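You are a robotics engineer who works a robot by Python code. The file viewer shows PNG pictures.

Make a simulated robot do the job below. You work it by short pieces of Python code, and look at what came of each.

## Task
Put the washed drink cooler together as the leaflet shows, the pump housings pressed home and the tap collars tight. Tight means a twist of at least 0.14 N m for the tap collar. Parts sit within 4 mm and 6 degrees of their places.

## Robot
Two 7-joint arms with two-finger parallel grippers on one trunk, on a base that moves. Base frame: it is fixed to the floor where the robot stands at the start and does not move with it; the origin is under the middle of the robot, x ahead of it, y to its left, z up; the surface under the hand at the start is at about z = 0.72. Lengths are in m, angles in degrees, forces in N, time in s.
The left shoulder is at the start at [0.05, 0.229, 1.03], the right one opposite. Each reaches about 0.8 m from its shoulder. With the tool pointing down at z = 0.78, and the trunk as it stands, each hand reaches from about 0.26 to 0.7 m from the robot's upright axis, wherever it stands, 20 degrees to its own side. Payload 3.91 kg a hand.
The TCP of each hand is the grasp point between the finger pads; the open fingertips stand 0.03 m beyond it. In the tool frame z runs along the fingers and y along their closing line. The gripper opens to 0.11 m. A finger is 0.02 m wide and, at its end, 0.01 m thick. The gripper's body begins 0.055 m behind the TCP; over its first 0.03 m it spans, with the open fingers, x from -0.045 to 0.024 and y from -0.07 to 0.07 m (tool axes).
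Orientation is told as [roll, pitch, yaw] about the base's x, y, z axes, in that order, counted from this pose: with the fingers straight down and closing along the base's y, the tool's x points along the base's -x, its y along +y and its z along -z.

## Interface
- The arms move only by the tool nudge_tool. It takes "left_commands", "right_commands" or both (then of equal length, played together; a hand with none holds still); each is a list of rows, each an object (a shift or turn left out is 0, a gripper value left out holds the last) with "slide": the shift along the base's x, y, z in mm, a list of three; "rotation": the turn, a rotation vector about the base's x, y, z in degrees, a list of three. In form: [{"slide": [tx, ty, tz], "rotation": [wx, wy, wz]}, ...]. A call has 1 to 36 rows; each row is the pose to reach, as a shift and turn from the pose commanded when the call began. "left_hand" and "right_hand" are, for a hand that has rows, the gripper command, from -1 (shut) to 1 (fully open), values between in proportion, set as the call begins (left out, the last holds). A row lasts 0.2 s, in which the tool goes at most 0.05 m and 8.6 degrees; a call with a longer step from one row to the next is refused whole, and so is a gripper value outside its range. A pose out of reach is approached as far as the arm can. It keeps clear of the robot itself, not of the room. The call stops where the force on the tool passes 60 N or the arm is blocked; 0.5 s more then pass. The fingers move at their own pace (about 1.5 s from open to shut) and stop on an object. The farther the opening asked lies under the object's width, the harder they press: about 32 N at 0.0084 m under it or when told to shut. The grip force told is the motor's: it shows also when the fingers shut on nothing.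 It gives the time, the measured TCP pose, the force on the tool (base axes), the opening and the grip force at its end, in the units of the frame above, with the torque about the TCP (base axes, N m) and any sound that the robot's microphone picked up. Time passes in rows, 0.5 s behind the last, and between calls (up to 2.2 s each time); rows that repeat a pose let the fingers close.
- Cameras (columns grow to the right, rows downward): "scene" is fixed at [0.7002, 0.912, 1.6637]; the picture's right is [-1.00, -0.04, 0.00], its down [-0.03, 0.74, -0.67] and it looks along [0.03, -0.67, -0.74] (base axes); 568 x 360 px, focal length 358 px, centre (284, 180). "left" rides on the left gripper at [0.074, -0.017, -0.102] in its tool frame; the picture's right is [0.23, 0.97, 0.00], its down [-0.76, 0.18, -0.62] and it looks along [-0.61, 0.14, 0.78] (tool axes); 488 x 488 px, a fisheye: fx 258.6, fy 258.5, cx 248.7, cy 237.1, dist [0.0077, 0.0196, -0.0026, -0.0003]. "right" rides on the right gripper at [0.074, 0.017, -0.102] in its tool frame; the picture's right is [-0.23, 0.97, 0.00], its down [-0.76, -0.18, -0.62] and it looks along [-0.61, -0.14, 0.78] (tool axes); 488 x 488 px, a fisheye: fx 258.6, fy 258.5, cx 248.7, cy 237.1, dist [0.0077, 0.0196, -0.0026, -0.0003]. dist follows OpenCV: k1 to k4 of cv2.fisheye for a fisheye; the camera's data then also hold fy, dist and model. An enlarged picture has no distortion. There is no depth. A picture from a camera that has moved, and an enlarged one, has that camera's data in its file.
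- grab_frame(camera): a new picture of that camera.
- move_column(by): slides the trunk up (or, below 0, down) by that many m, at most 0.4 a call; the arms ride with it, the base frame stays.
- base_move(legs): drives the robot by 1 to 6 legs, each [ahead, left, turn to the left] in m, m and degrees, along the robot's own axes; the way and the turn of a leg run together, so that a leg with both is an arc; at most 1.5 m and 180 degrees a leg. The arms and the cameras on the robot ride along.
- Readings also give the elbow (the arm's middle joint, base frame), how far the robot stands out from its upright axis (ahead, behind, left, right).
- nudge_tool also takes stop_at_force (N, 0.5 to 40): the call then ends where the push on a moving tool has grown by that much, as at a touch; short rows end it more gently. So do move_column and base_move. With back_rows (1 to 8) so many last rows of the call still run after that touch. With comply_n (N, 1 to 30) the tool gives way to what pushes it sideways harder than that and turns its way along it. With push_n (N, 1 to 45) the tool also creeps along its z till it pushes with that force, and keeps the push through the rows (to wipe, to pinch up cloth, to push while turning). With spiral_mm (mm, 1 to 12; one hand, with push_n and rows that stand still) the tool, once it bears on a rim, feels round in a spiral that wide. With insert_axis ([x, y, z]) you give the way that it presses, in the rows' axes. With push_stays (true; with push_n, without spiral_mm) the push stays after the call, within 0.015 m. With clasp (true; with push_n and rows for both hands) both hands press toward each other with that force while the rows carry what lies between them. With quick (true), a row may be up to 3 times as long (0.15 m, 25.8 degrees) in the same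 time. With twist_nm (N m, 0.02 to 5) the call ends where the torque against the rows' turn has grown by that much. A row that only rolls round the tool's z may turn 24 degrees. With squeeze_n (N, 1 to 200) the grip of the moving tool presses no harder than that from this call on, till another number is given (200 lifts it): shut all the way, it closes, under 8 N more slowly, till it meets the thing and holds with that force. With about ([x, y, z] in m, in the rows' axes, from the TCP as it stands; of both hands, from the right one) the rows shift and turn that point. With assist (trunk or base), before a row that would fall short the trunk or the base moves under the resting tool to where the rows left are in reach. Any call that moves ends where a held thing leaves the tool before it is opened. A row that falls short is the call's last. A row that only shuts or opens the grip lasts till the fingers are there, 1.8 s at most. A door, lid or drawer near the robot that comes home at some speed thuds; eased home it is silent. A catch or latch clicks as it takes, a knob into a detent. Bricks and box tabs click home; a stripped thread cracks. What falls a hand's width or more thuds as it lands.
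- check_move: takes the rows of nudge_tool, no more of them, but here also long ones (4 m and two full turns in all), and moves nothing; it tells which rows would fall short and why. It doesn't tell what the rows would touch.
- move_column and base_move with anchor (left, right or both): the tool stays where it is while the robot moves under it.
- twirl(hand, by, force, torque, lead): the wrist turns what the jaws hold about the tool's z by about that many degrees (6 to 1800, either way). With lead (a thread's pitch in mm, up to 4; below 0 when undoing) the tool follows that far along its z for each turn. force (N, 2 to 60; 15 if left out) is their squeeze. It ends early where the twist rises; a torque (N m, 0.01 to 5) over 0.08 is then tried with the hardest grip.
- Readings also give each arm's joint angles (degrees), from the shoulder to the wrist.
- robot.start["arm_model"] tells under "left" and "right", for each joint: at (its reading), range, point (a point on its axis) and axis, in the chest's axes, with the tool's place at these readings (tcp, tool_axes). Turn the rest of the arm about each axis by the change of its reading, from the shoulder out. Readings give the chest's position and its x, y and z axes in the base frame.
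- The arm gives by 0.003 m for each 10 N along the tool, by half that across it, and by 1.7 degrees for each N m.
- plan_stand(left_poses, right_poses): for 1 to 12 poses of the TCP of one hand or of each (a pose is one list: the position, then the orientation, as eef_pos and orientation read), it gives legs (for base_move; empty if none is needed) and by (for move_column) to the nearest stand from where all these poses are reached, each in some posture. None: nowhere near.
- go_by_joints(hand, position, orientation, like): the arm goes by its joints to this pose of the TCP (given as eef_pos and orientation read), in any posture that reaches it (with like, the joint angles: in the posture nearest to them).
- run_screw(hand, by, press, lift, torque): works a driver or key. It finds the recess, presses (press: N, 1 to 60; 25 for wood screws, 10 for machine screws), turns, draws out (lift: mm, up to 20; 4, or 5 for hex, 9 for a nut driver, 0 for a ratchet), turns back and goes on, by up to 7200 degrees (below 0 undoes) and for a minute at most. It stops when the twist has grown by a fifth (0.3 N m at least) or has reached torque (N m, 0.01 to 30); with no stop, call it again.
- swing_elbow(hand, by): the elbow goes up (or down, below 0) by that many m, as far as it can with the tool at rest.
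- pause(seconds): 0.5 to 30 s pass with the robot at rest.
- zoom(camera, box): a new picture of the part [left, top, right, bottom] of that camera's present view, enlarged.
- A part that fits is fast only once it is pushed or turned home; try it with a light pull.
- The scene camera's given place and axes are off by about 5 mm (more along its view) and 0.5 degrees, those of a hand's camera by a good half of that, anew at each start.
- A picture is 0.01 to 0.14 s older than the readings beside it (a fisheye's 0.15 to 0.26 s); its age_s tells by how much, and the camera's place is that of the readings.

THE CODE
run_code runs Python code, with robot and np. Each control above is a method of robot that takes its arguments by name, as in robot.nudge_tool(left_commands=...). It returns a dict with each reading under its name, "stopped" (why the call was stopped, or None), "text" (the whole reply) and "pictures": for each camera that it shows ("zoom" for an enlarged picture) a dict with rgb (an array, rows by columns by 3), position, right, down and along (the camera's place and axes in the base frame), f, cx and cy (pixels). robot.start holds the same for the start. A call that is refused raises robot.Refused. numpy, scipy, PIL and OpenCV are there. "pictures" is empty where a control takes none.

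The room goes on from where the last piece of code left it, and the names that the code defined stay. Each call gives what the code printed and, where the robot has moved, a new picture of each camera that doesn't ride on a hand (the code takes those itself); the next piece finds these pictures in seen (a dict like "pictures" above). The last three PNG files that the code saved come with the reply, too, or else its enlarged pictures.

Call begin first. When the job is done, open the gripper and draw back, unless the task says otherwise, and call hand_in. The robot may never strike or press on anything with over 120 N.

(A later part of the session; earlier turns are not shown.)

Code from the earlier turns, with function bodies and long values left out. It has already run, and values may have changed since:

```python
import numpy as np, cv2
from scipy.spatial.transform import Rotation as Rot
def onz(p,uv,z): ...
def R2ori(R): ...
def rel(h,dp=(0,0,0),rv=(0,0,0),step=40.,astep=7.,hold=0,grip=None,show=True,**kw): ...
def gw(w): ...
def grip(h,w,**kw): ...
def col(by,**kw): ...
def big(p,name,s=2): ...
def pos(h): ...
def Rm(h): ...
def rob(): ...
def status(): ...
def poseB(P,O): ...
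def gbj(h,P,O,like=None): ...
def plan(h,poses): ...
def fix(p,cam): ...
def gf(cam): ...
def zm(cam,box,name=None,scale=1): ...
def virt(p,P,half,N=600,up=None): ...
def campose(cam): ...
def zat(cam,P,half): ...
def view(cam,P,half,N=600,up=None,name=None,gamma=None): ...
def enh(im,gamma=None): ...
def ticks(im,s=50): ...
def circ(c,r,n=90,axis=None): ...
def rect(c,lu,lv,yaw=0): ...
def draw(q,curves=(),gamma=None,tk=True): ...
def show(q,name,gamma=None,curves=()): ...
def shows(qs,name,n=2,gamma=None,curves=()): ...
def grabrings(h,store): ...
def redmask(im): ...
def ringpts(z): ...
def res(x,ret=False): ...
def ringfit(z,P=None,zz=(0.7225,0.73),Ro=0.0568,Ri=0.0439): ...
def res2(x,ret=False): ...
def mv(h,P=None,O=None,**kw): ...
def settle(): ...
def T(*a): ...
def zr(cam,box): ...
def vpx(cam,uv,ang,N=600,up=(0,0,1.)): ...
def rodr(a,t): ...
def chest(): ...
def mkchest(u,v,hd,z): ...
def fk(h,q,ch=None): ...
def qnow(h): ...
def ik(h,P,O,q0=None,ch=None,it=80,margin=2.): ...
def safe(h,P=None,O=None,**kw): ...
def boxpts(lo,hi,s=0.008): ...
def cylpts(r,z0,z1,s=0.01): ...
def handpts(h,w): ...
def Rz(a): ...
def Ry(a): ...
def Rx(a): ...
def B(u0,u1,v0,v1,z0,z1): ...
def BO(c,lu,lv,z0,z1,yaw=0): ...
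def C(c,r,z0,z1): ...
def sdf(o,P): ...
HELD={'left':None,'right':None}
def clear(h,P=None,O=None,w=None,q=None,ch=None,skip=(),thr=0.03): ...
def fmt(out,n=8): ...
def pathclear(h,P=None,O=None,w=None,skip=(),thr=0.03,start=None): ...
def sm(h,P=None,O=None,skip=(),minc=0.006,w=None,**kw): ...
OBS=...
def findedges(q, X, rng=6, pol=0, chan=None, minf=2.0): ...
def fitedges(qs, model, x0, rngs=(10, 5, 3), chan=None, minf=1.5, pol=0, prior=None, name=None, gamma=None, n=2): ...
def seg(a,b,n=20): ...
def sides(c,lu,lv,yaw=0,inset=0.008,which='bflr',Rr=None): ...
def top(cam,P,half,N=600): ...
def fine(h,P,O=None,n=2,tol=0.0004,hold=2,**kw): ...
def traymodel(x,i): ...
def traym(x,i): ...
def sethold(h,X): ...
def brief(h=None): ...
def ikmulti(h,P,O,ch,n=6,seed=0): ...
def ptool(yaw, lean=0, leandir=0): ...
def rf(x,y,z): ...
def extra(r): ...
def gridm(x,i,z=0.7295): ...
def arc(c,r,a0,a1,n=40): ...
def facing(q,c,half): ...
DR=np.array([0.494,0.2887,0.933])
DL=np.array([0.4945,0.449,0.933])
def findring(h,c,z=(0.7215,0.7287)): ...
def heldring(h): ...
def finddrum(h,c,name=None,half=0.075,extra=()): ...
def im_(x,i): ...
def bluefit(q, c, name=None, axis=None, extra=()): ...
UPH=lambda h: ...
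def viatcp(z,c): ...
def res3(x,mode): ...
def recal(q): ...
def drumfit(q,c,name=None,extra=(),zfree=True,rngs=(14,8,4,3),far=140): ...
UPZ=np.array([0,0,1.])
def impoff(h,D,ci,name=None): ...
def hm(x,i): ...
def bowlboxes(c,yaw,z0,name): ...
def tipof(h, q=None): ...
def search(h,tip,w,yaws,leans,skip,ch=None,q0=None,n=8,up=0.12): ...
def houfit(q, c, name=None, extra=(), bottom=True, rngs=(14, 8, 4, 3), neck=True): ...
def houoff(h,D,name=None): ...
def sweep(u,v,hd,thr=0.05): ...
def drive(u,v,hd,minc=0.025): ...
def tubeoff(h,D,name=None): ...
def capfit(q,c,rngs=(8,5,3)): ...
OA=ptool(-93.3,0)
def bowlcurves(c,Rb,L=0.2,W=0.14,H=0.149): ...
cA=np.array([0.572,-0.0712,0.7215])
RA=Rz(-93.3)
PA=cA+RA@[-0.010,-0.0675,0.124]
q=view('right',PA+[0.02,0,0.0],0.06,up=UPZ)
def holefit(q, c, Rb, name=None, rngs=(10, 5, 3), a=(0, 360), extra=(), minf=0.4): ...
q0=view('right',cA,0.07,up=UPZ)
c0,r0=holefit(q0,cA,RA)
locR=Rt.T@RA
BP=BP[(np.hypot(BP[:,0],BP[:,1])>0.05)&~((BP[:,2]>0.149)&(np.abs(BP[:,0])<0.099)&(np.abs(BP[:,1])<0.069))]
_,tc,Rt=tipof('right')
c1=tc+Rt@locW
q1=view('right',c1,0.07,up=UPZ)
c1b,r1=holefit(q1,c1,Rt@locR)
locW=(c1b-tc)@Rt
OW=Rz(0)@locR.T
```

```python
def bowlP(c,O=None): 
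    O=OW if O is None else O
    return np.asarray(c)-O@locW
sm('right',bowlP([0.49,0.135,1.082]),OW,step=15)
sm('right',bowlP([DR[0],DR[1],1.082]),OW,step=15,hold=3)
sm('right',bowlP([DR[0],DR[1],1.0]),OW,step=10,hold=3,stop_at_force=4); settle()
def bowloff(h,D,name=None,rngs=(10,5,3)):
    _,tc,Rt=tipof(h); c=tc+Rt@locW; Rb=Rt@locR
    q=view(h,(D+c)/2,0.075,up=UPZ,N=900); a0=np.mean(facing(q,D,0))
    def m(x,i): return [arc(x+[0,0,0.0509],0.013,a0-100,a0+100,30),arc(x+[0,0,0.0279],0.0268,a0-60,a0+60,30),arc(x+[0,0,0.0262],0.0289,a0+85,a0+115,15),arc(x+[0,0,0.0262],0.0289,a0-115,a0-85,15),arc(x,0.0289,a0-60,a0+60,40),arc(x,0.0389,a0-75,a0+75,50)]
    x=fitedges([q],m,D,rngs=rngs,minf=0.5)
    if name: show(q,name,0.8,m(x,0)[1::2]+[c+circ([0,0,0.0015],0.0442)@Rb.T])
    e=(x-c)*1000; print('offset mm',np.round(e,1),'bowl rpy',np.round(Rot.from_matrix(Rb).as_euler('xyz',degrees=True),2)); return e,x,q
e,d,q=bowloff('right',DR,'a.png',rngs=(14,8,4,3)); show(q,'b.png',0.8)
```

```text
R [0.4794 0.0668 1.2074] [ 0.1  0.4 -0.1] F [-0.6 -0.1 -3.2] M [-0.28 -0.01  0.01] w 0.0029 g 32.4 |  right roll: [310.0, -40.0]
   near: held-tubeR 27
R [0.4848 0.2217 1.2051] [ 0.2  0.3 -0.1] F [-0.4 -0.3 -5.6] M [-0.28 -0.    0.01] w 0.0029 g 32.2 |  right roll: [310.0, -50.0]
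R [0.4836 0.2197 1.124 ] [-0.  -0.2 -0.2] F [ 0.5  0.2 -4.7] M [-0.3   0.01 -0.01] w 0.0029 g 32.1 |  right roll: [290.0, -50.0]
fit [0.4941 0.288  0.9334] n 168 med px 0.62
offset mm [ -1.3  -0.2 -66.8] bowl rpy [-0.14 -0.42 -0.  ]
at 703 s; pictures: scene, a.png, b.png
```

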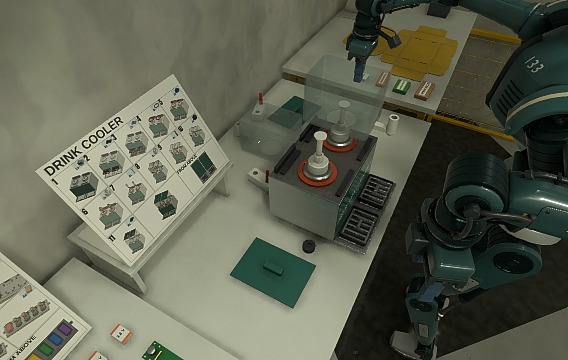

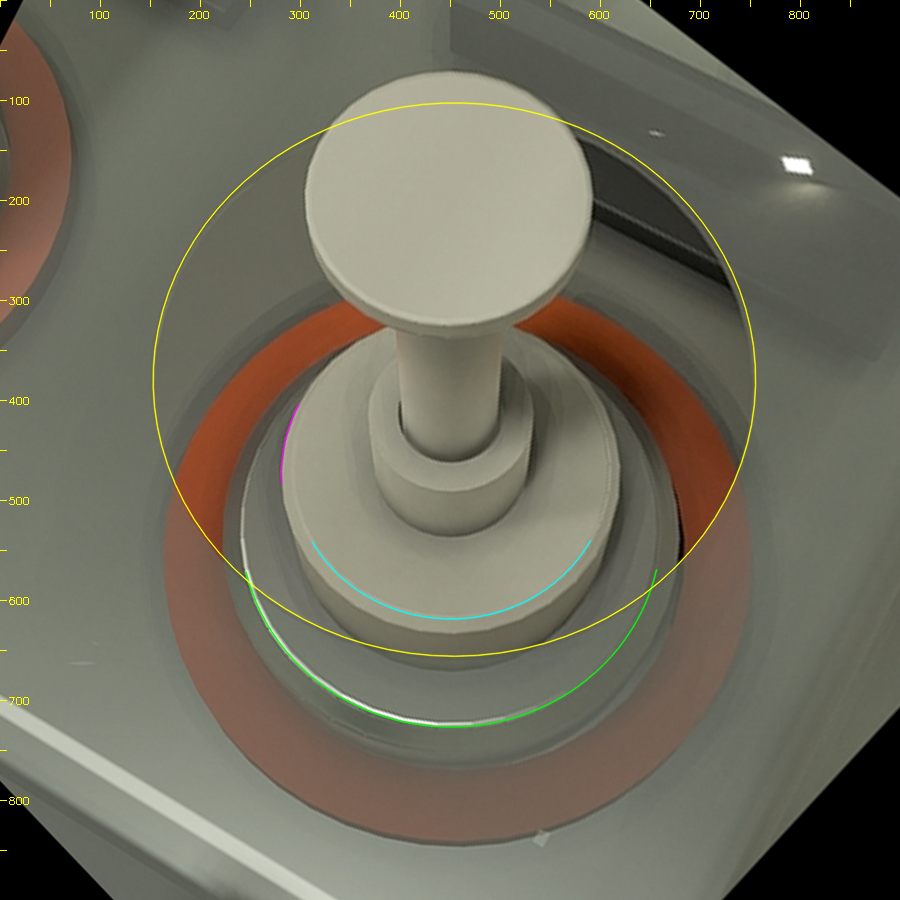

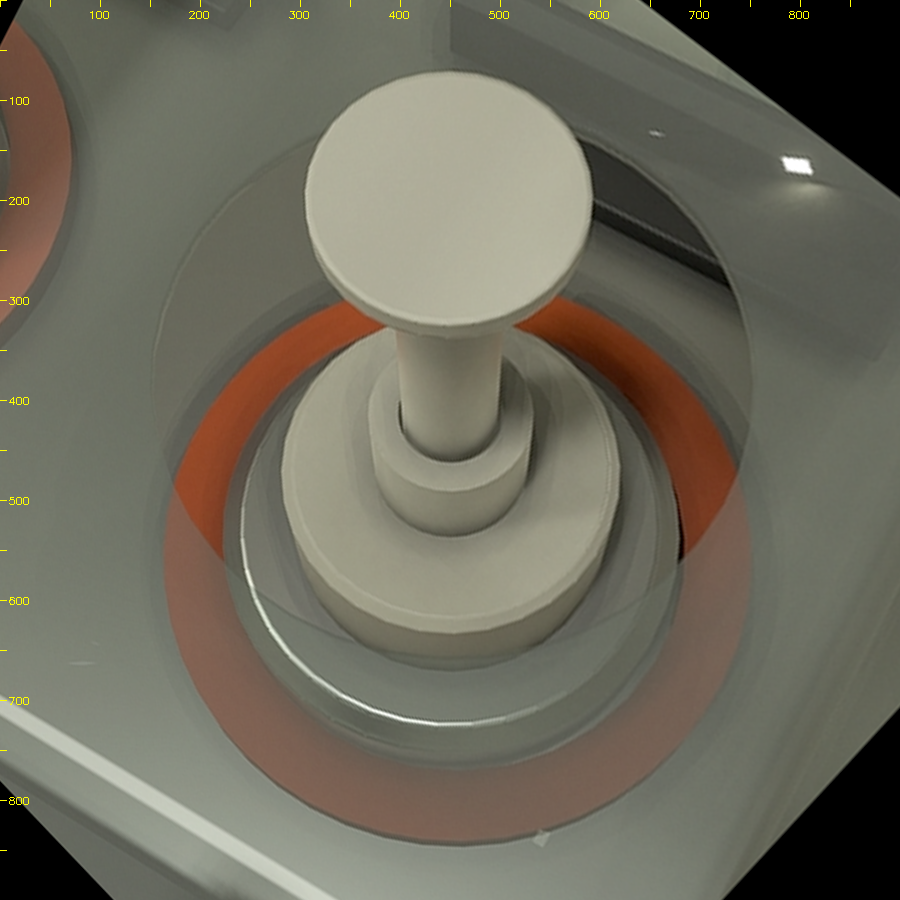

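```python
rel('right',[-1.3,-0.3,-55],step=6,hold=3,stop_at_force=4); settle()
e,d,q=bowloff('right',d,'a.png')
if np.hypot(*e[:2])>0.4: rel('right',[e[0],e[1],0],hold=2)
z0=pos('right')[2]
rel('right',[0,0,e[2]-18],step=1,stop_at_force=4); print('went',pos('right')[2]-z0); settle()
e,d,q=bowloff('right',d,'b.png'); show(view('scene',[0.47,0.29,0.96],0.17,up=UPZ,N=800),'c.png',0.8)
```

```text
R [0.4823 0.2196 1.0692] [-0.1 -0.2 -0.2] F [-0.  -0.1 -3.5] M [-0.29 -0.01  0.05] w 0.0029 g 32.1 |  right roll: [290.0, -50.0]
fit [0.4941 0.2885 0.9328] n 160 med px 0.72
offset mm [  0.5   0.2 -11.7] bowl rpy [-0.14 -0.39  0.02]
R [0.4838 0.2197 1.07  ] [ 0.  -0.3 -0.2] F [ 0.4 -0.4 -4.5] M [-0.26  0.01  0.01] w 0.0029 g 32.2 |  right roll: [290.0, -50.0]
R [0.483  0.2196 1.0444] [ 0.   0.1 -0.3] F [ 0.1 -0.6 -2.7] M [-0.17  0.15 -0.03] w 0.0029 g 32.5 | STOP stopped in row 29 (right hand): touch right roll: [280.0, -50.0]
went -0.025600000000000067
fit [0.4943 0.2889 0.9324] n 129 med px 0.50
offset mm [ 1.1  0.5 12.5] bowl rpy [-0.05 -0.14 -0.07]
at 714 s; pictures: scene, a.png, b.png, c.png
```

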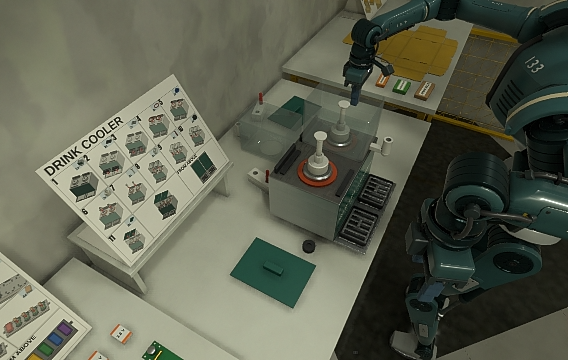

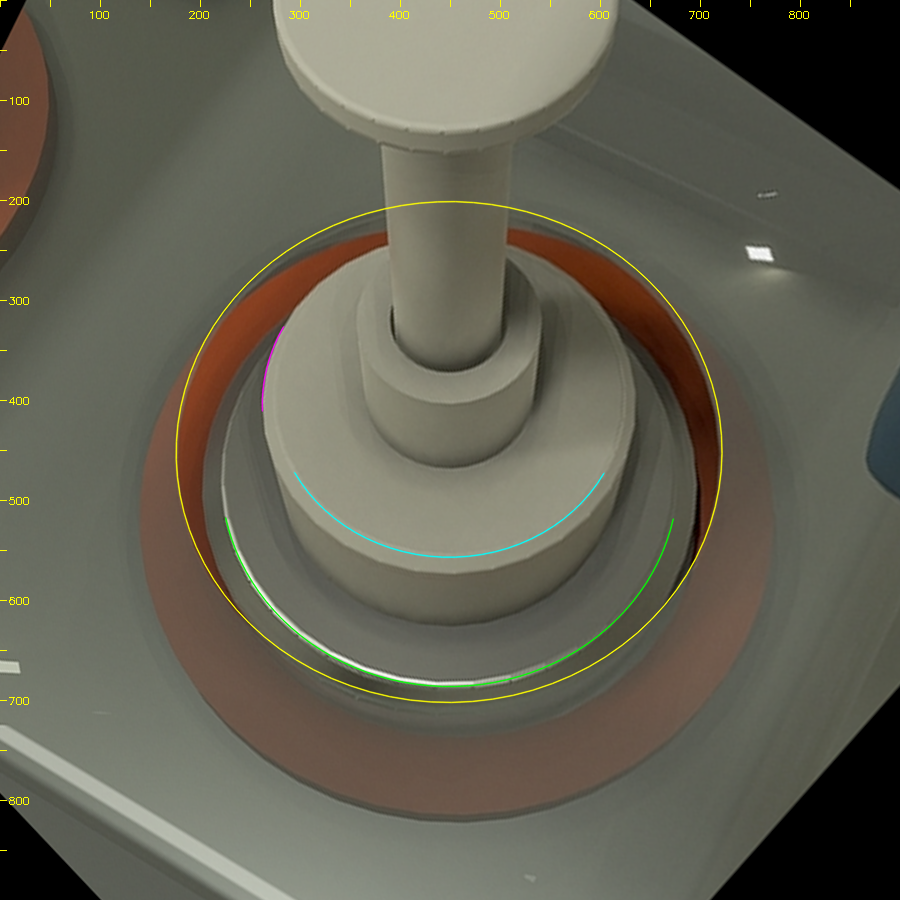

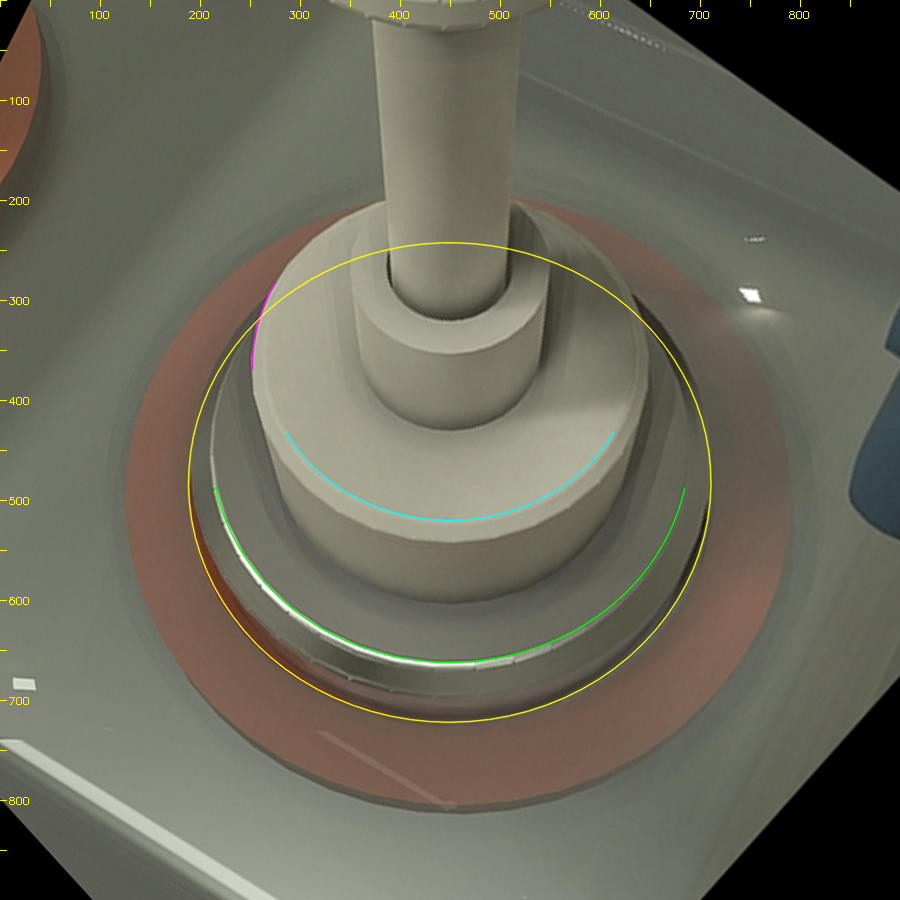

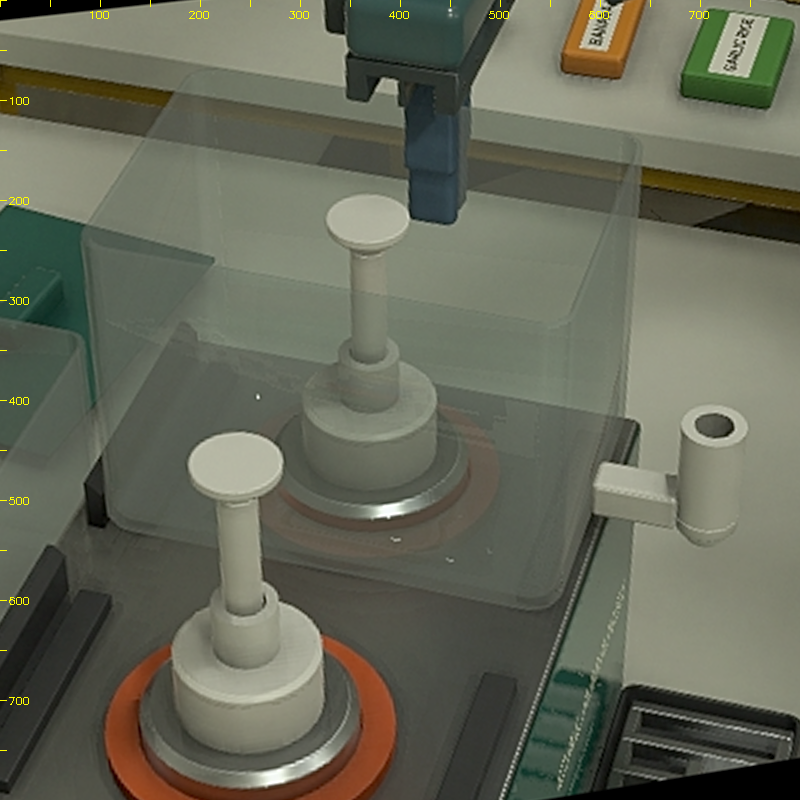

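```python
rel('right',[0.5,0,-2],step=1,hold=3)
grip('right',0.025); HELD['right']=None
rel('right',[0,0,100],step=15,hold=2); settle()
OBS.update(bowlboxes(DR,0,0.92,'bowlR'))
q=view('right',[0.47,0.2887,0.98],0.16,N=900,up=np.array([1.,0,0])); show(q,'a.png',0.8,bowlcurves([DR[0],DR[1],0.92],Rz(0),0.198,0.138))
sm('right',[0.33,0.05,1.17],ptool(0,0)); col(-0.035)
OBk=ptool(-181.3,0); cB=np.array([0.776,0.2375,0.7215]); RB=Rz(178.7); PBk=cB+RB@[-0.010,0.0675,0.124]; print(PBk)
for vr in (0.0,0.1,0.2):
    ch=mkchest(0.005,vr,-72,1.2)
    for qq in ikmulti('left',PBk,OBk,ch)[:3]: print(vr,np.round(qq),fk('left',qq,ch)[2][3],fmt(clear('left',PBk,OBk,0.035,qq,ch,skip=('bowlB',),thr=0.05),4))
```

```text
R [0.4831 0.2193 1.0443] [ 0.1  0.2 -0.3] F [ 0.   0.4 -0.9] M [-0.19  0.19 -0.03] w 0.0029 g 32.1 |  right roll: [290.0, -50.0]
R [0.4828 0.2193 1.0446] [ 0.1  0.1 -0.3] F [ 0.4 -0.  -0.5] M [ 0.01 -0.    0.02] w 0.0251 g 0.2 |  right roll: [280.0, -50.0]
R [0.4834 0.2191 1.1414] [ 0.1  0.1 -0.3] F [-0.   0.5 -0.5] M [ 0.02 -0.    0.  ] w 0.0251 g 0.2 |  right roll: [290.0, -50.0]
R [0.3304 0.0489 1.1701] [-0.2 -0.6 -0.2] F [ 0.3 -0.2 -0.9] M [ 0.03 -0.01 -0.01] w 0.0251 g 0.1 |  right roll: [290.0, -60.0]
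[0.7845 0.1698 0.8455]
0.0 [  42.   93. -117.   39.  162.  -55.  170.] [0.5318 0.1243 1.1924] clear
0.1 [  71.   93. -120.   49.  128.  -57. -166.] [0.5323 0.2227 1.1907] fore-bowlRr 25, fore-bowlRb 25
0.1 [  71.   93. -119.   49.  128.  -56. -166.] [0.5324 0.2225 1.1908] fore-bowlRb 25, fore-bowlRr 25
0.1 [  70.   93. -119.   49.  128.  -56. -166.] [0.5325 0.2223 1.191 ] fore-bowlRr 26, fore-bowlRb 26
0.2 [  63.   85. -102.   48.  116.  -61. -153.] [0.5425 0.2807 1.1753] fore-bowlRb 19, fore-bowlRr 21, elbow-bowlRb 46
0.2 [  62.   85. -101.   48.  116.  -61. -153.] [0.5424 0.2809 1.1752] fore-bowlRb 19, fore-bowlRr 21, elbow-bowlRb 45
0.2 [  61.   85.  -99.   48.  116.  -61. -153.] [0.5423 0.2814 1.1748] fore-bowlRb 19, fore-bowlRr 21, elbow-bowlRb 45
at 723 s; pictures: scene, a.png
```

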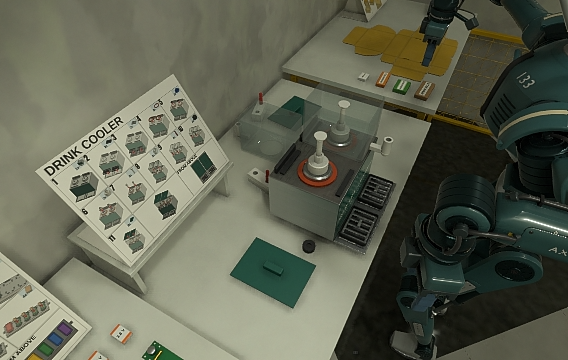

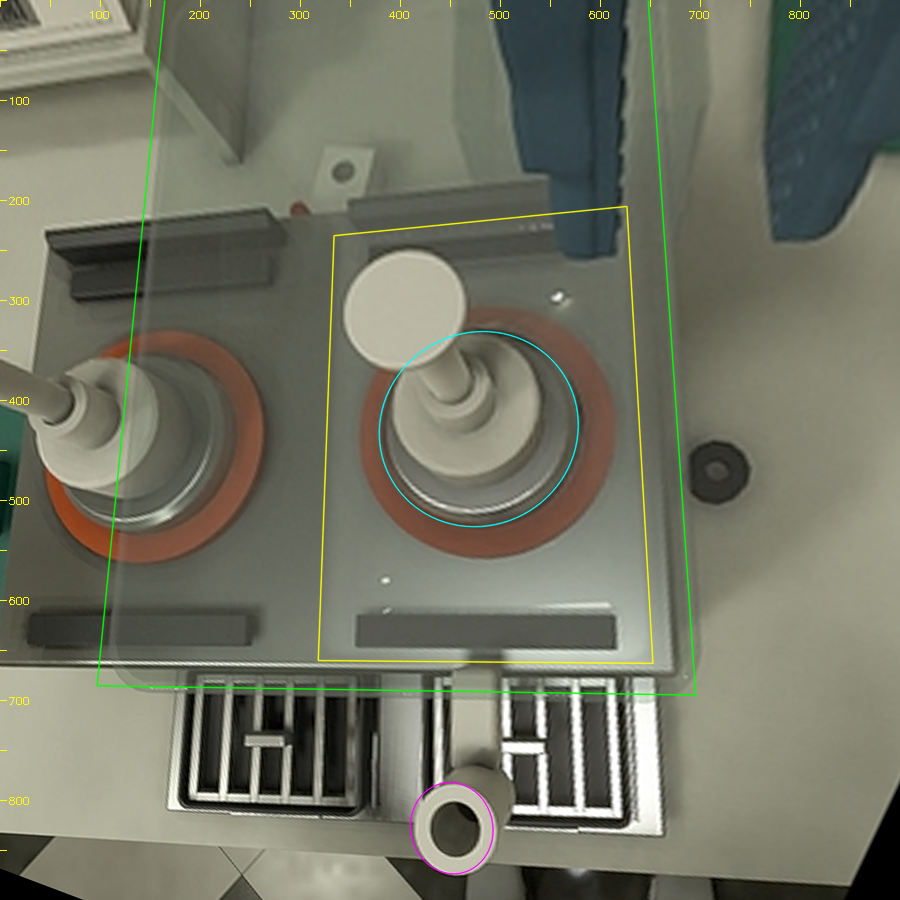

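```python
sm('left',rf(0.30,0.25,1.14),ptool(0,0))
sm('right',rf(0.40,-0.24,1.18),ptool(-40,0),grip=gw(0.035))
drive(-0.006,0.17,0); drive(-0.006,0.17,72); drive(0.008,0.17,72); status()
OB0=ptool(-1.3,0)
sm('right',[0.60,0.16,1.17],ptool(0,0))
sm('right',[0.76,0.165,1.03],OB0,step=25); 
sm('right',PBk+[0,0,0.10],OB0,step=20,hold=3); settle(); status()
q=view('right',cB+[0.02,0,0.06],0.17,N=900,up=np.array([1.,0,0])); show(q,'a.png',0.8,bowlcurves(cB,RB,0.198,0.138))
```

```text
L [0.2934 0.5278 1.1418] [0.  0.  0.1] F [ 0.9 -0.1 -0.4] M [ 0.    0.01 -0.02] w 0.0554 g 0.1 |  left roll: [240.0, -100.0]
R [0.392  0.0371 1.1809] [  0.    0.4 -39.7] F [ 0.4 -0.8  0. ] M [-0.04 -0.03 -0.01] w 0.0348 g 0.1 |  right roll: [260.0, -90.0]
robot [-0.009   0.1703  0.1   ] None []
robot [-0.0072  0.1704 72.3   ] None []
robot [ 0.0076  0.1711 71.9   ] None []
L [-0.1337  0.5364  1.1418] [-0.1  0.1 72.1] F [ 1.   0.4 -0.5] M [ 0.02 -0.01  0.  ] w 0.0554 g 0.0 |  
R [0.3649 0.4786 1.1787] [ 0.   0.4 32.5] F [ 0.8 -0.4  1. ] M [ 0.02  0.02 -0.02] w 0.0348 g 0.0 |  
robot [ 0.0076  0.1711 71.9   ] chest z 1.2256 travel [-0.445, 0.058] t 733.7
left q [75.0, 63.3, -47.8, 134.0, 106.1, -115.1, 72.0] elbow [-0.4014  0.5174  1.1975]
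right q [105.4, 55.7, -81.4, 110.1, -73.6, 106.6, -82.9] elbow [0.53   0.2466 1.2779]
R [0.6004 0.1604 1.1706] [ 0.1  0.1 -0. ] F [-0.2 -0.3  0.5] M [ 0.01 -0.03 -0.06] w 0.0348 g 0.0 |  right roll: [310.0, -50.0]
R [0.7578 0.165  1.0301] [-0.1  0.2 -1.5] F [-0.5  0.3 -0.3] M [ 0.02  0.01 -0.02] w 0.0348 g 0.1 |  right roll: [310.0, -30.0]
R [0.7855 0.17   0.9446] [ 0.1 -0.3 -1.5] F [-0.3  0.2  0.1] M [0.   0.02 0.02] w 0.0348 g 0.0 |  right roll: [320.0, -20.0]
L [-0.1343  0.5379  1.1411] [-0.1  0.1 72.1] F [ 0.4 -0.9 -0.8] M [-0.01  0.03 -0.01] w 0.0554 g 0.1 |  
R [0.7855 0.17   0.9447] [ 0.2 -0.3 -1.5] F [-0.6 -0.1  0.7] M [-0.04  0.   -0.03] w 0.0348 g 0.1 |  
robot [ 0.0076  0.1711 71.9   ] chest z 1.2239 travel [-0.445, 0.058] t 741.2
left q [75.4, 63.4, -48.0, 133.9, 106.2, -115.0, 72.0] elbow [-0.4014  0.5174  1.1975]
right q [56.3, 97.0, -83.3, 59.3, -72.1, 69.2, -147.4] elbow [0.5316 0.0401 1.2343]
at 741 s; pictures: scene, a.png
```

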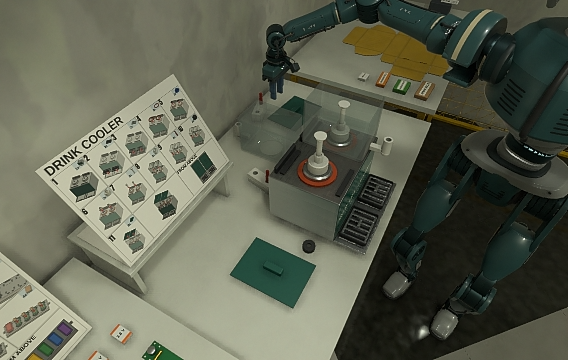

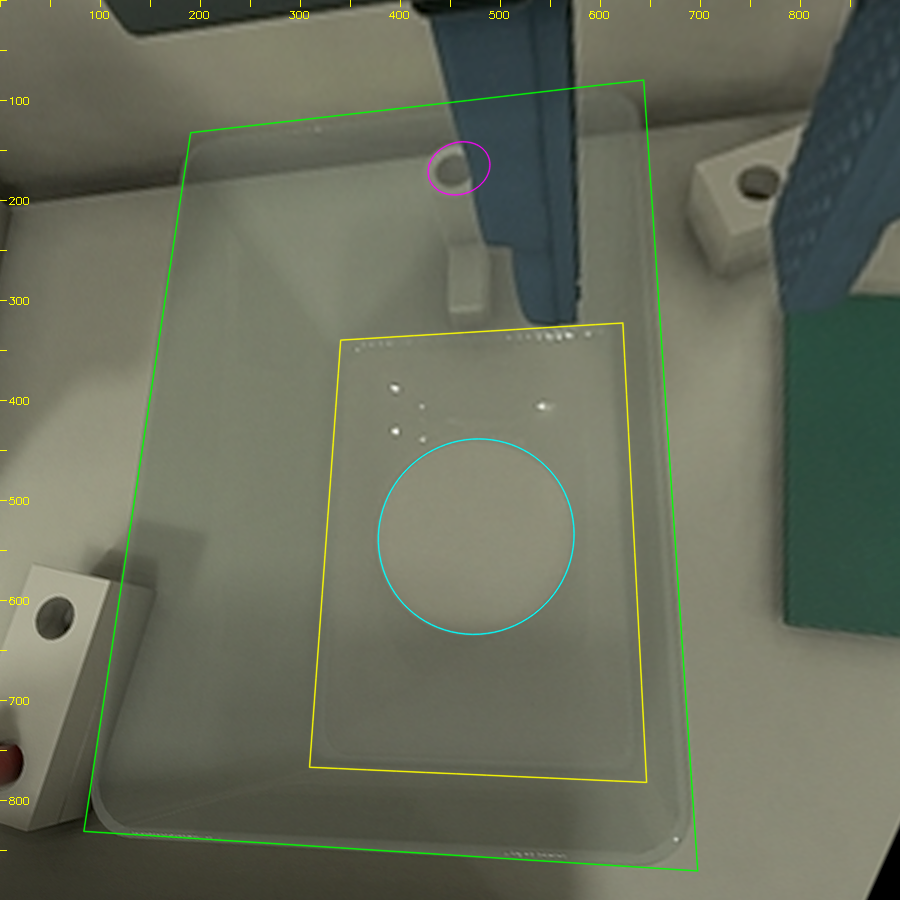

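```python
q0=view('right',cB,0.07,up=UPZ); cB,r0=holefit(q0,cB,RB); tp=onz(q,(453,169),0.78); yb=np.degrees(np.arctan2(tp[1]-cB[1],tp[0]-cB[0])); print(cB,tp,yb)
RB=Rz(180+yb); OB0=ptool(yb,0); PBk=cB+RB@[-0.010,0.0675,0.124]
sm('right',PBk+[0,0,0.06],OB0,step=15,hold=2,skip=('bowlB',))
sm('right',PBk,OB0,step=10,hold=3,skip=('bowlB',),stop_at_force=5)
grip('right',0); rel('right',[0,0,0],hold=3); settle()
q0=view('right',cB,0.07,up=UPZ); c0,r0=holefit(q0,cB,RB)
_,tc,Rt=tipof('right'); locW=(c0-tc)@Rt; locR=Rt.T@RB; print(locW,R2ori(locR.T))
for k in [k for k in OBS if k.startswith('bowlB')]: OBS.pop(k)
HELD['right']=locW+BP@locR.T
rel('right',[0,0,50],step=5,hold=4); settle(); brief('right')
_,tc,Rt=tipof('right'); c1=tc+Rt@locW
q1=view('right',c1,0.07,up=UPZ); c1b,r1=holefit(q1,c1,Rt@locR,'a.png'); print((c1b-c1)*1000,r0,r1,R2ori(Rt)); big(campose('right'),'b.png')
```

```text
fit [0.7756 0.2386 0.0436] n 86 med px 0.36
[0.7756 0.2386 0.7215] [0.9235 0.2365 0.78  ] -0.813557288928909
R [0.7856 0.1717 0.9066] [-0.2  0.  -0.8] F [-0.1  0.   0. ] M [-0.   -0.04  0.  ] w 0.0348 g 0.0 |  right roll: [320.0, -20.0]
R [0.7829 0.1693 0.8457] [-0.2  0.  -0.8] F [ 0.1  0.7 -0.8] M [0.02 0.02 0.  ] w 0.0348 g 0.0 |  right roll: [330.0, -10.0]
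R [0.7829 0.1694 0.8457] [ 0.1  0.  -0.8] F [ 0.9 -0.2  0.1] M [ 0.19 -0.03 -0.03] w 0.0027 g 31.9 |  right roll: [330.0, -10.0]
R [0.7829 0.1693 0.8457] [ 0.1  0.  -0.7] F [0.1 0.6 1. ] M [-0.04 -0.1  -0.02] w 0.0027 g 31.5 |  right roll: [330.0, -10.0]
fit [0.7741 0.2376 0.0437] n 90 med px 0.02
[0.0106 0.0674 0.124 ] [   0.0847    0.0203 -179.8923]
R [0.784  0.1699 0.8959] [ 0.1  0.1 -0.8] F [-0.2 -0.5 -3.8] M [-0.28  0.01  0.02] w 0.0027 g 31.3 |  right roll: [320.0, -20.0]
R [0.7839 0.1699 0.8958] [ 0.1  0.1 -0.8] F [-0.4 -0.2 -4.3] M [-0.3   0.04  0.03] w 0.0027 g 31.8 |  
fit [0.7745 0.2378 0.0436] n 87 med px 0.37
[0.0601 0.0219 0.    ] 0.043687319798770885 0.04358244975149256 [ 0.0879  0.1449 -0.7809]
at 752 s; pictures: scene, a.png, b.png
```

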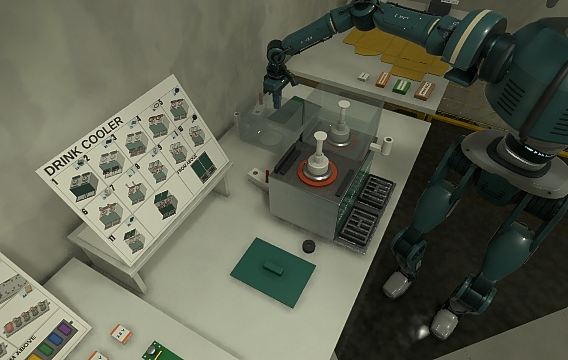

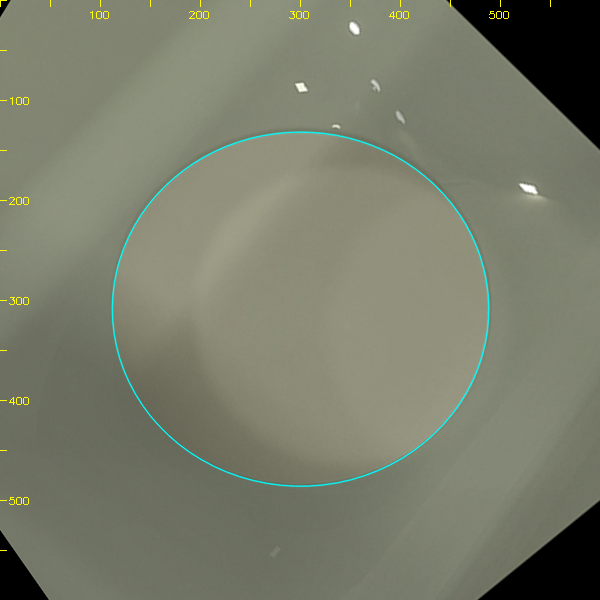

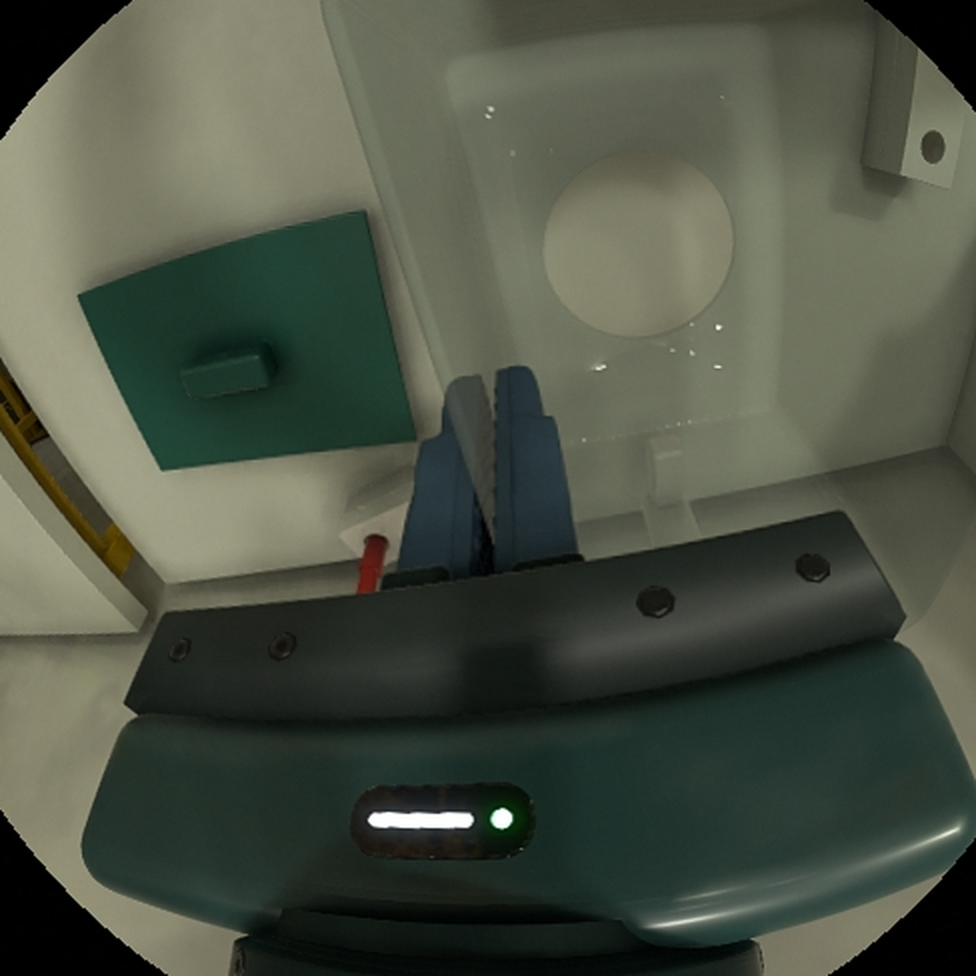

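```python
locW=(c1b-tc)@Rt; HELD['right']=locW+BP@locR.T; OW=locR.T.copy()
def selfgap(h,P,O,q):
    X=np.asarray(P)+HELD[h]@O.T; pts=fk(h,q)[2]; c0,Rc0=chest()
    A=np.vstack([np.linspace(pts[1],pts[3],10),np.linspace(pts[3],pts[5],10)[:-2]])
    d1=np.linalg.norm(X[:,None]-A[None],axis=2).min()-0.07
    d2=sdf(('box',c0+Rc0@[-0.05,0,-0.05],np.array([0.22,0.30,0.45]),Rc0),X).min()
    return round(d1,3),round(d2,3)
def smh(h,P,O,**kw):
    P0,Rs,q=pos(h),Rm(h),qnow(h); rv=Rot.from_matrix(O@Rs.T).as_rotvec(); g=[]
    for t in np.linspace(0,1,9)[1:]:
        Pi=P0+t*(np.asarray(P)-P0); Ri=Rot.from_rotvec(rv*t).as_matrix()@Rs; q,e=ik(h,Pi,Ri,q,it=20); g.append(selfgap(h,Pi,Ri,q))
    g=np.min(g,0); print('   gap to arm, trunk',g)
    if g.min()<0.02: raise RuntimeError('held thing too near the robot')
    return sm(h,P,O,**kw)
col(0.045)
O180=Rz(180+yb)@OW
smh('right',[0.775,0.16,1.12],O180,step=20)
smh('right',[0.74,0.15,1.225],O180,step=15)
smh('right',[0.66,0.15,1.225],Rz(90)@OW,step=15,astep=5)
smh('right',[0.62,0.28,1.225],OW,step=15,astep=5); status()
```

```text
gap to arm, trunk [0.095 0.318]
R [0.7749 0.1597 1.1205] [-0.2 -0.3 -0.7] F [-0.   0.8 -4.6] M [-0.29  0.03  0.01] w 0.0027 g 31.9 |  right roll: [310.0, -20.0]
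   gap to arm, trunk [0.07  0.283]
R [0.7399 0.15   1.2252] [-0.   0.3 -0.7] F [-0.  -0.9 -3.5] M [-0.26  0.01  0.02] w 0.0027 g 32.2 |  right roll: [320.0, -30.0]
   gap to arm, trunk [0.084 0.27 ]
R [0.6597 0.1509 1.2258] [  0.2  -0.1 -89.7] F [ 0.5 -0.2 -3.6] M [-0.02  0.26  0.  ] w 0.0027 g 31.7 |  right roll: [230.0, -130.0]
   gap to arm, trunk [0.092 0.124]
R [0.6208 0.2801 1.2246] [   0.1    0.2 -179.9] F [ 0.4  0.3 -4. ] M [ 0.28 -0.02 -0.01] w 0.0027 g 31.8 |  right roll: [120.0, -240.0]
L [-0.1335  0.5371  1.185 ] [-0.1  0.1 72.1] F [ 0.4 -0.   0.2] M [0.02 0.03 0.  ] w 0.0554 g 0.1 |  right roll: [120.0, -240.0]
R [0.6208 0.2801 1.2246] [   0.1    0.2 -179.9] F [ 0.4  0.3 -4. ] M [ 0.28 -0.02 -0.01] w 0.0027 g 31.8 |  right roll: [120.0, -240.0]
robot [ 0.0076  0.1711 71.9   ] chest z 1.2711 travel [-0.49, 0.013] t 765.7
left q [75.0, 63.4, -47.7, 134.0, 106.1, -115.1, 72.0] elbow [-0.4062  0.5172  1.2438]
right q [21.8, 126.4, -28.7, 99.1, -57.4, 83.2, 62.9] elbow [0.4687 0.0216 1.4392]
at 766 s; pictures: scene
```

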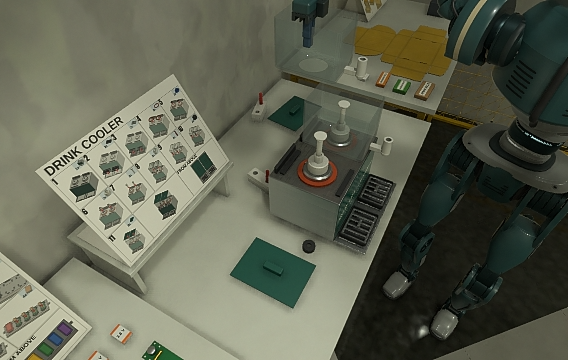

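```python
smh('right',bowlP([DL[0],DL[1],1.10]),OW,step=15,hold=3)
sm('right',bowlP([DL[0],DL[1],1.0]),OW,step=10,hold=3,stop_at_force=4); settle()
e,d,q=bowloff('right',DL,'a.png',rngs=(14,8,4,3)); show(view('scene',[0.47,0.40,1.0],0.2,up=UPZ,N=800),'b.png',0.8); status()
```

```text
gap to arm, trunk [0.108 0.091]
R [0.4843 0.5168 1.224 ] [   0.1   -0.1 -179.8] F [-0.5 -0.8 -3.7] M [ 0.27 -0.01  0.04] w 0.0027 g 32.2 |  right roll: [80.0, -270.0]
   near: held-bowlRl 20, held-bowlRf 20, held-bowlRb 20
R [0.4831 0.5166 1.1238] [   0.2   -0.1 -179.8] F [ 0.7  0.6 -3.9] M [ 0.28 -0.05  0.  ] w 0.0027 g 31.9 |  right roll: [80.0, -270.0]
fit [0.4958 0.4476 0.9314] n 143 med px 0.50
offset mm [  1.8  -1.8 -68.7] bowl rpy [-0.01  0.19  0.13]
L [-0.1333  0.5375  1.1848] [-0.1  0.1 72.1] F [-0.1 -1.5  0.5] M [ 0.01 -0.05  0.04] w 0.0554 g 0.2 |  
R [0.4832 0.5166 1.1241] [   0.1   -0.1 -179.8] F [-0.1  0.5 -3.4] M [ 0.31 -0.02  0.04] w 0.0027 g 31.8 |  
robot [ 0.0076  0.1711 71.9   ] chest z 1.2711 travel [-0.49, 0.013] t 775.5
left q [74.9, 63.3, -47.7, 134.0, 106.1, -115.1, 72.0] elbow [-0.4062  0.5172  1.2438]
right q [-42.0, 134.9, 26.5, 94.7, -57.1, 66.2, 95.6] elbow [0.4956 0.2383 1.4249]
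at 776 s; pictures: scene, a.png, b.png
```

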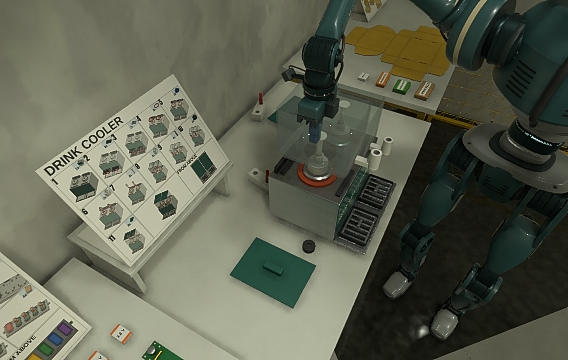

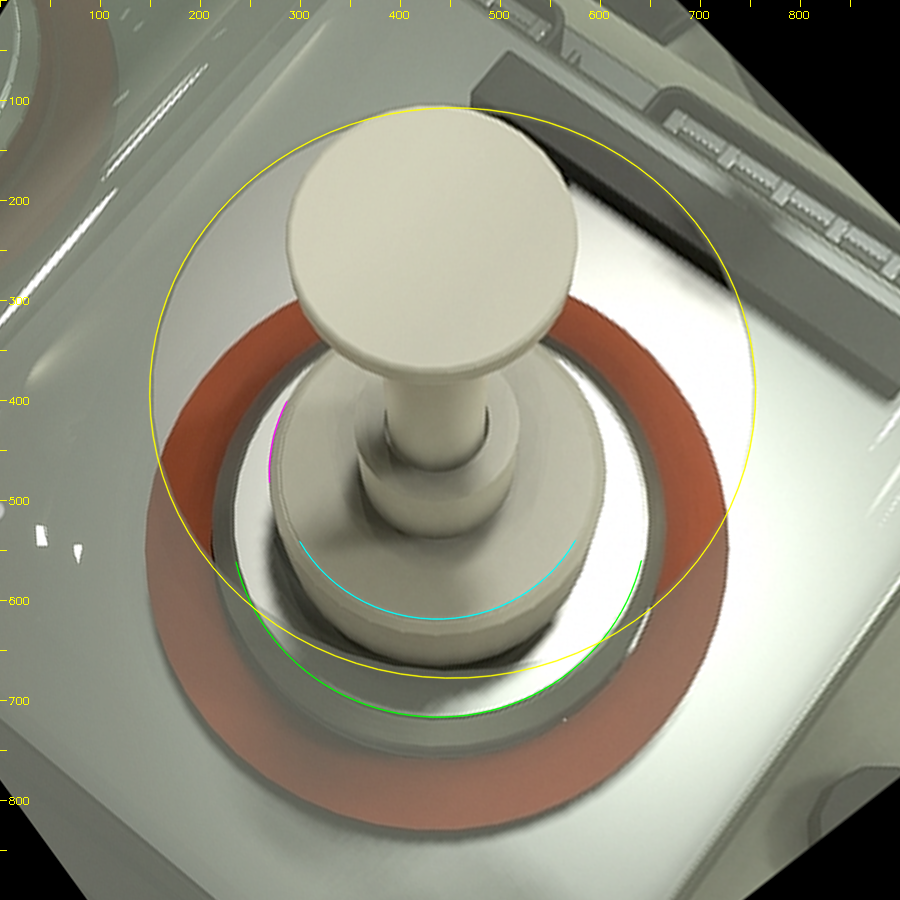

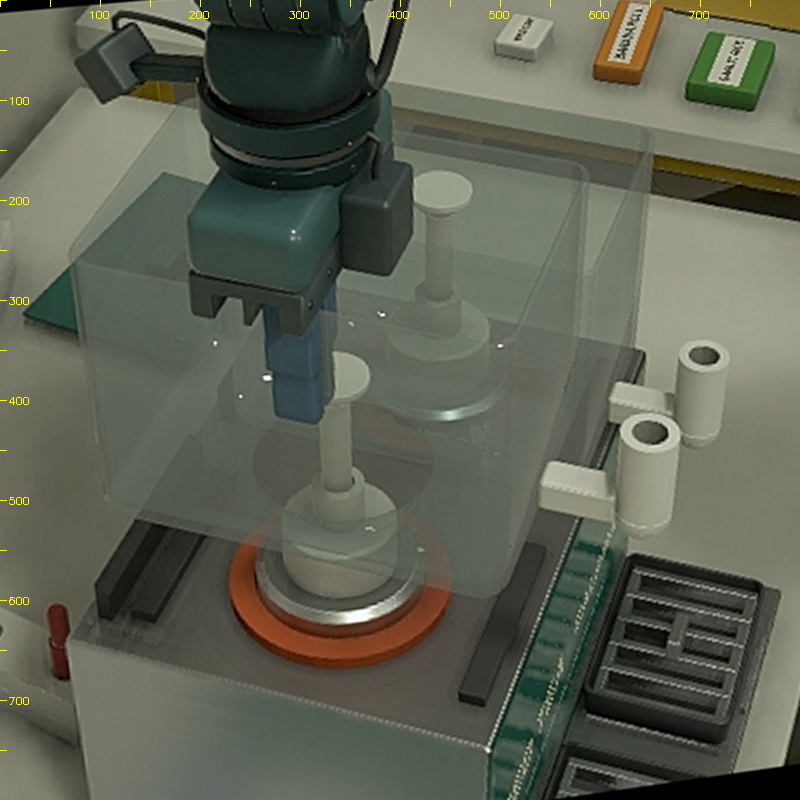

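```python
rel('right',[2.0,-1.5,-56],step=6,hold=3,stop_at_force=4); settle()
e,d,q=bowloff('right',d,'a.png')
assert np.hypot(*e[:2])<3
if np.hypot(*e[:2])>0.4: rel('right',[e[0],e[1],0],hold=2)
z0=pos('right')[2]
rel('right',[0,0,e[2]-18],step=1,stop_at_force=4); print('went',pos('right')[2]-z0); settle()
e,d,q=bowloff('right',d,'b.png')
```

```text
R [0.4855 0.5149 1.0666] [   0.1   -0.1 -179.8] F [ 0.4  0.1 -3.7] M [ 0.25 -0.01 -0.03] w 0.0027 g 32.1 |  right roll: [80.0, -270.0]
fit [0.4962 0.4484 0.9322] n 127 med px 0.74
offset mm [  0.3   0.4 -11. ] bowl rpy [0.03 0.17 0.12]
R [0.4853 0.5169 1.0683] [   0.2   -0.1 -179.8] F [ 0.  0. -4.] M [ 0.29 -0.    0.03] w 0.0027 g 32.0 |  right roll: [80.0, -270.0]
R [0.4846 0.5165 1.0436] [   0.2    0.  -179.9] F [ 0.5 -1.1 -2.8] M [ 0.24 -0.11 -0.05] w 0.0027 g 32.1 | STOP stopped in row 28 (right hand): touch right roll: [80.0, -270.0]
went -0.024699999999999944
fit [0.4952 0.4492 0.9329] n 136 med px 0.51
offset mm [-0.4 -0.1 13.1] bowl rpy [-0.13  0.03  0.  ]
at 786 s; pictures: scene, a.png, b.png
```

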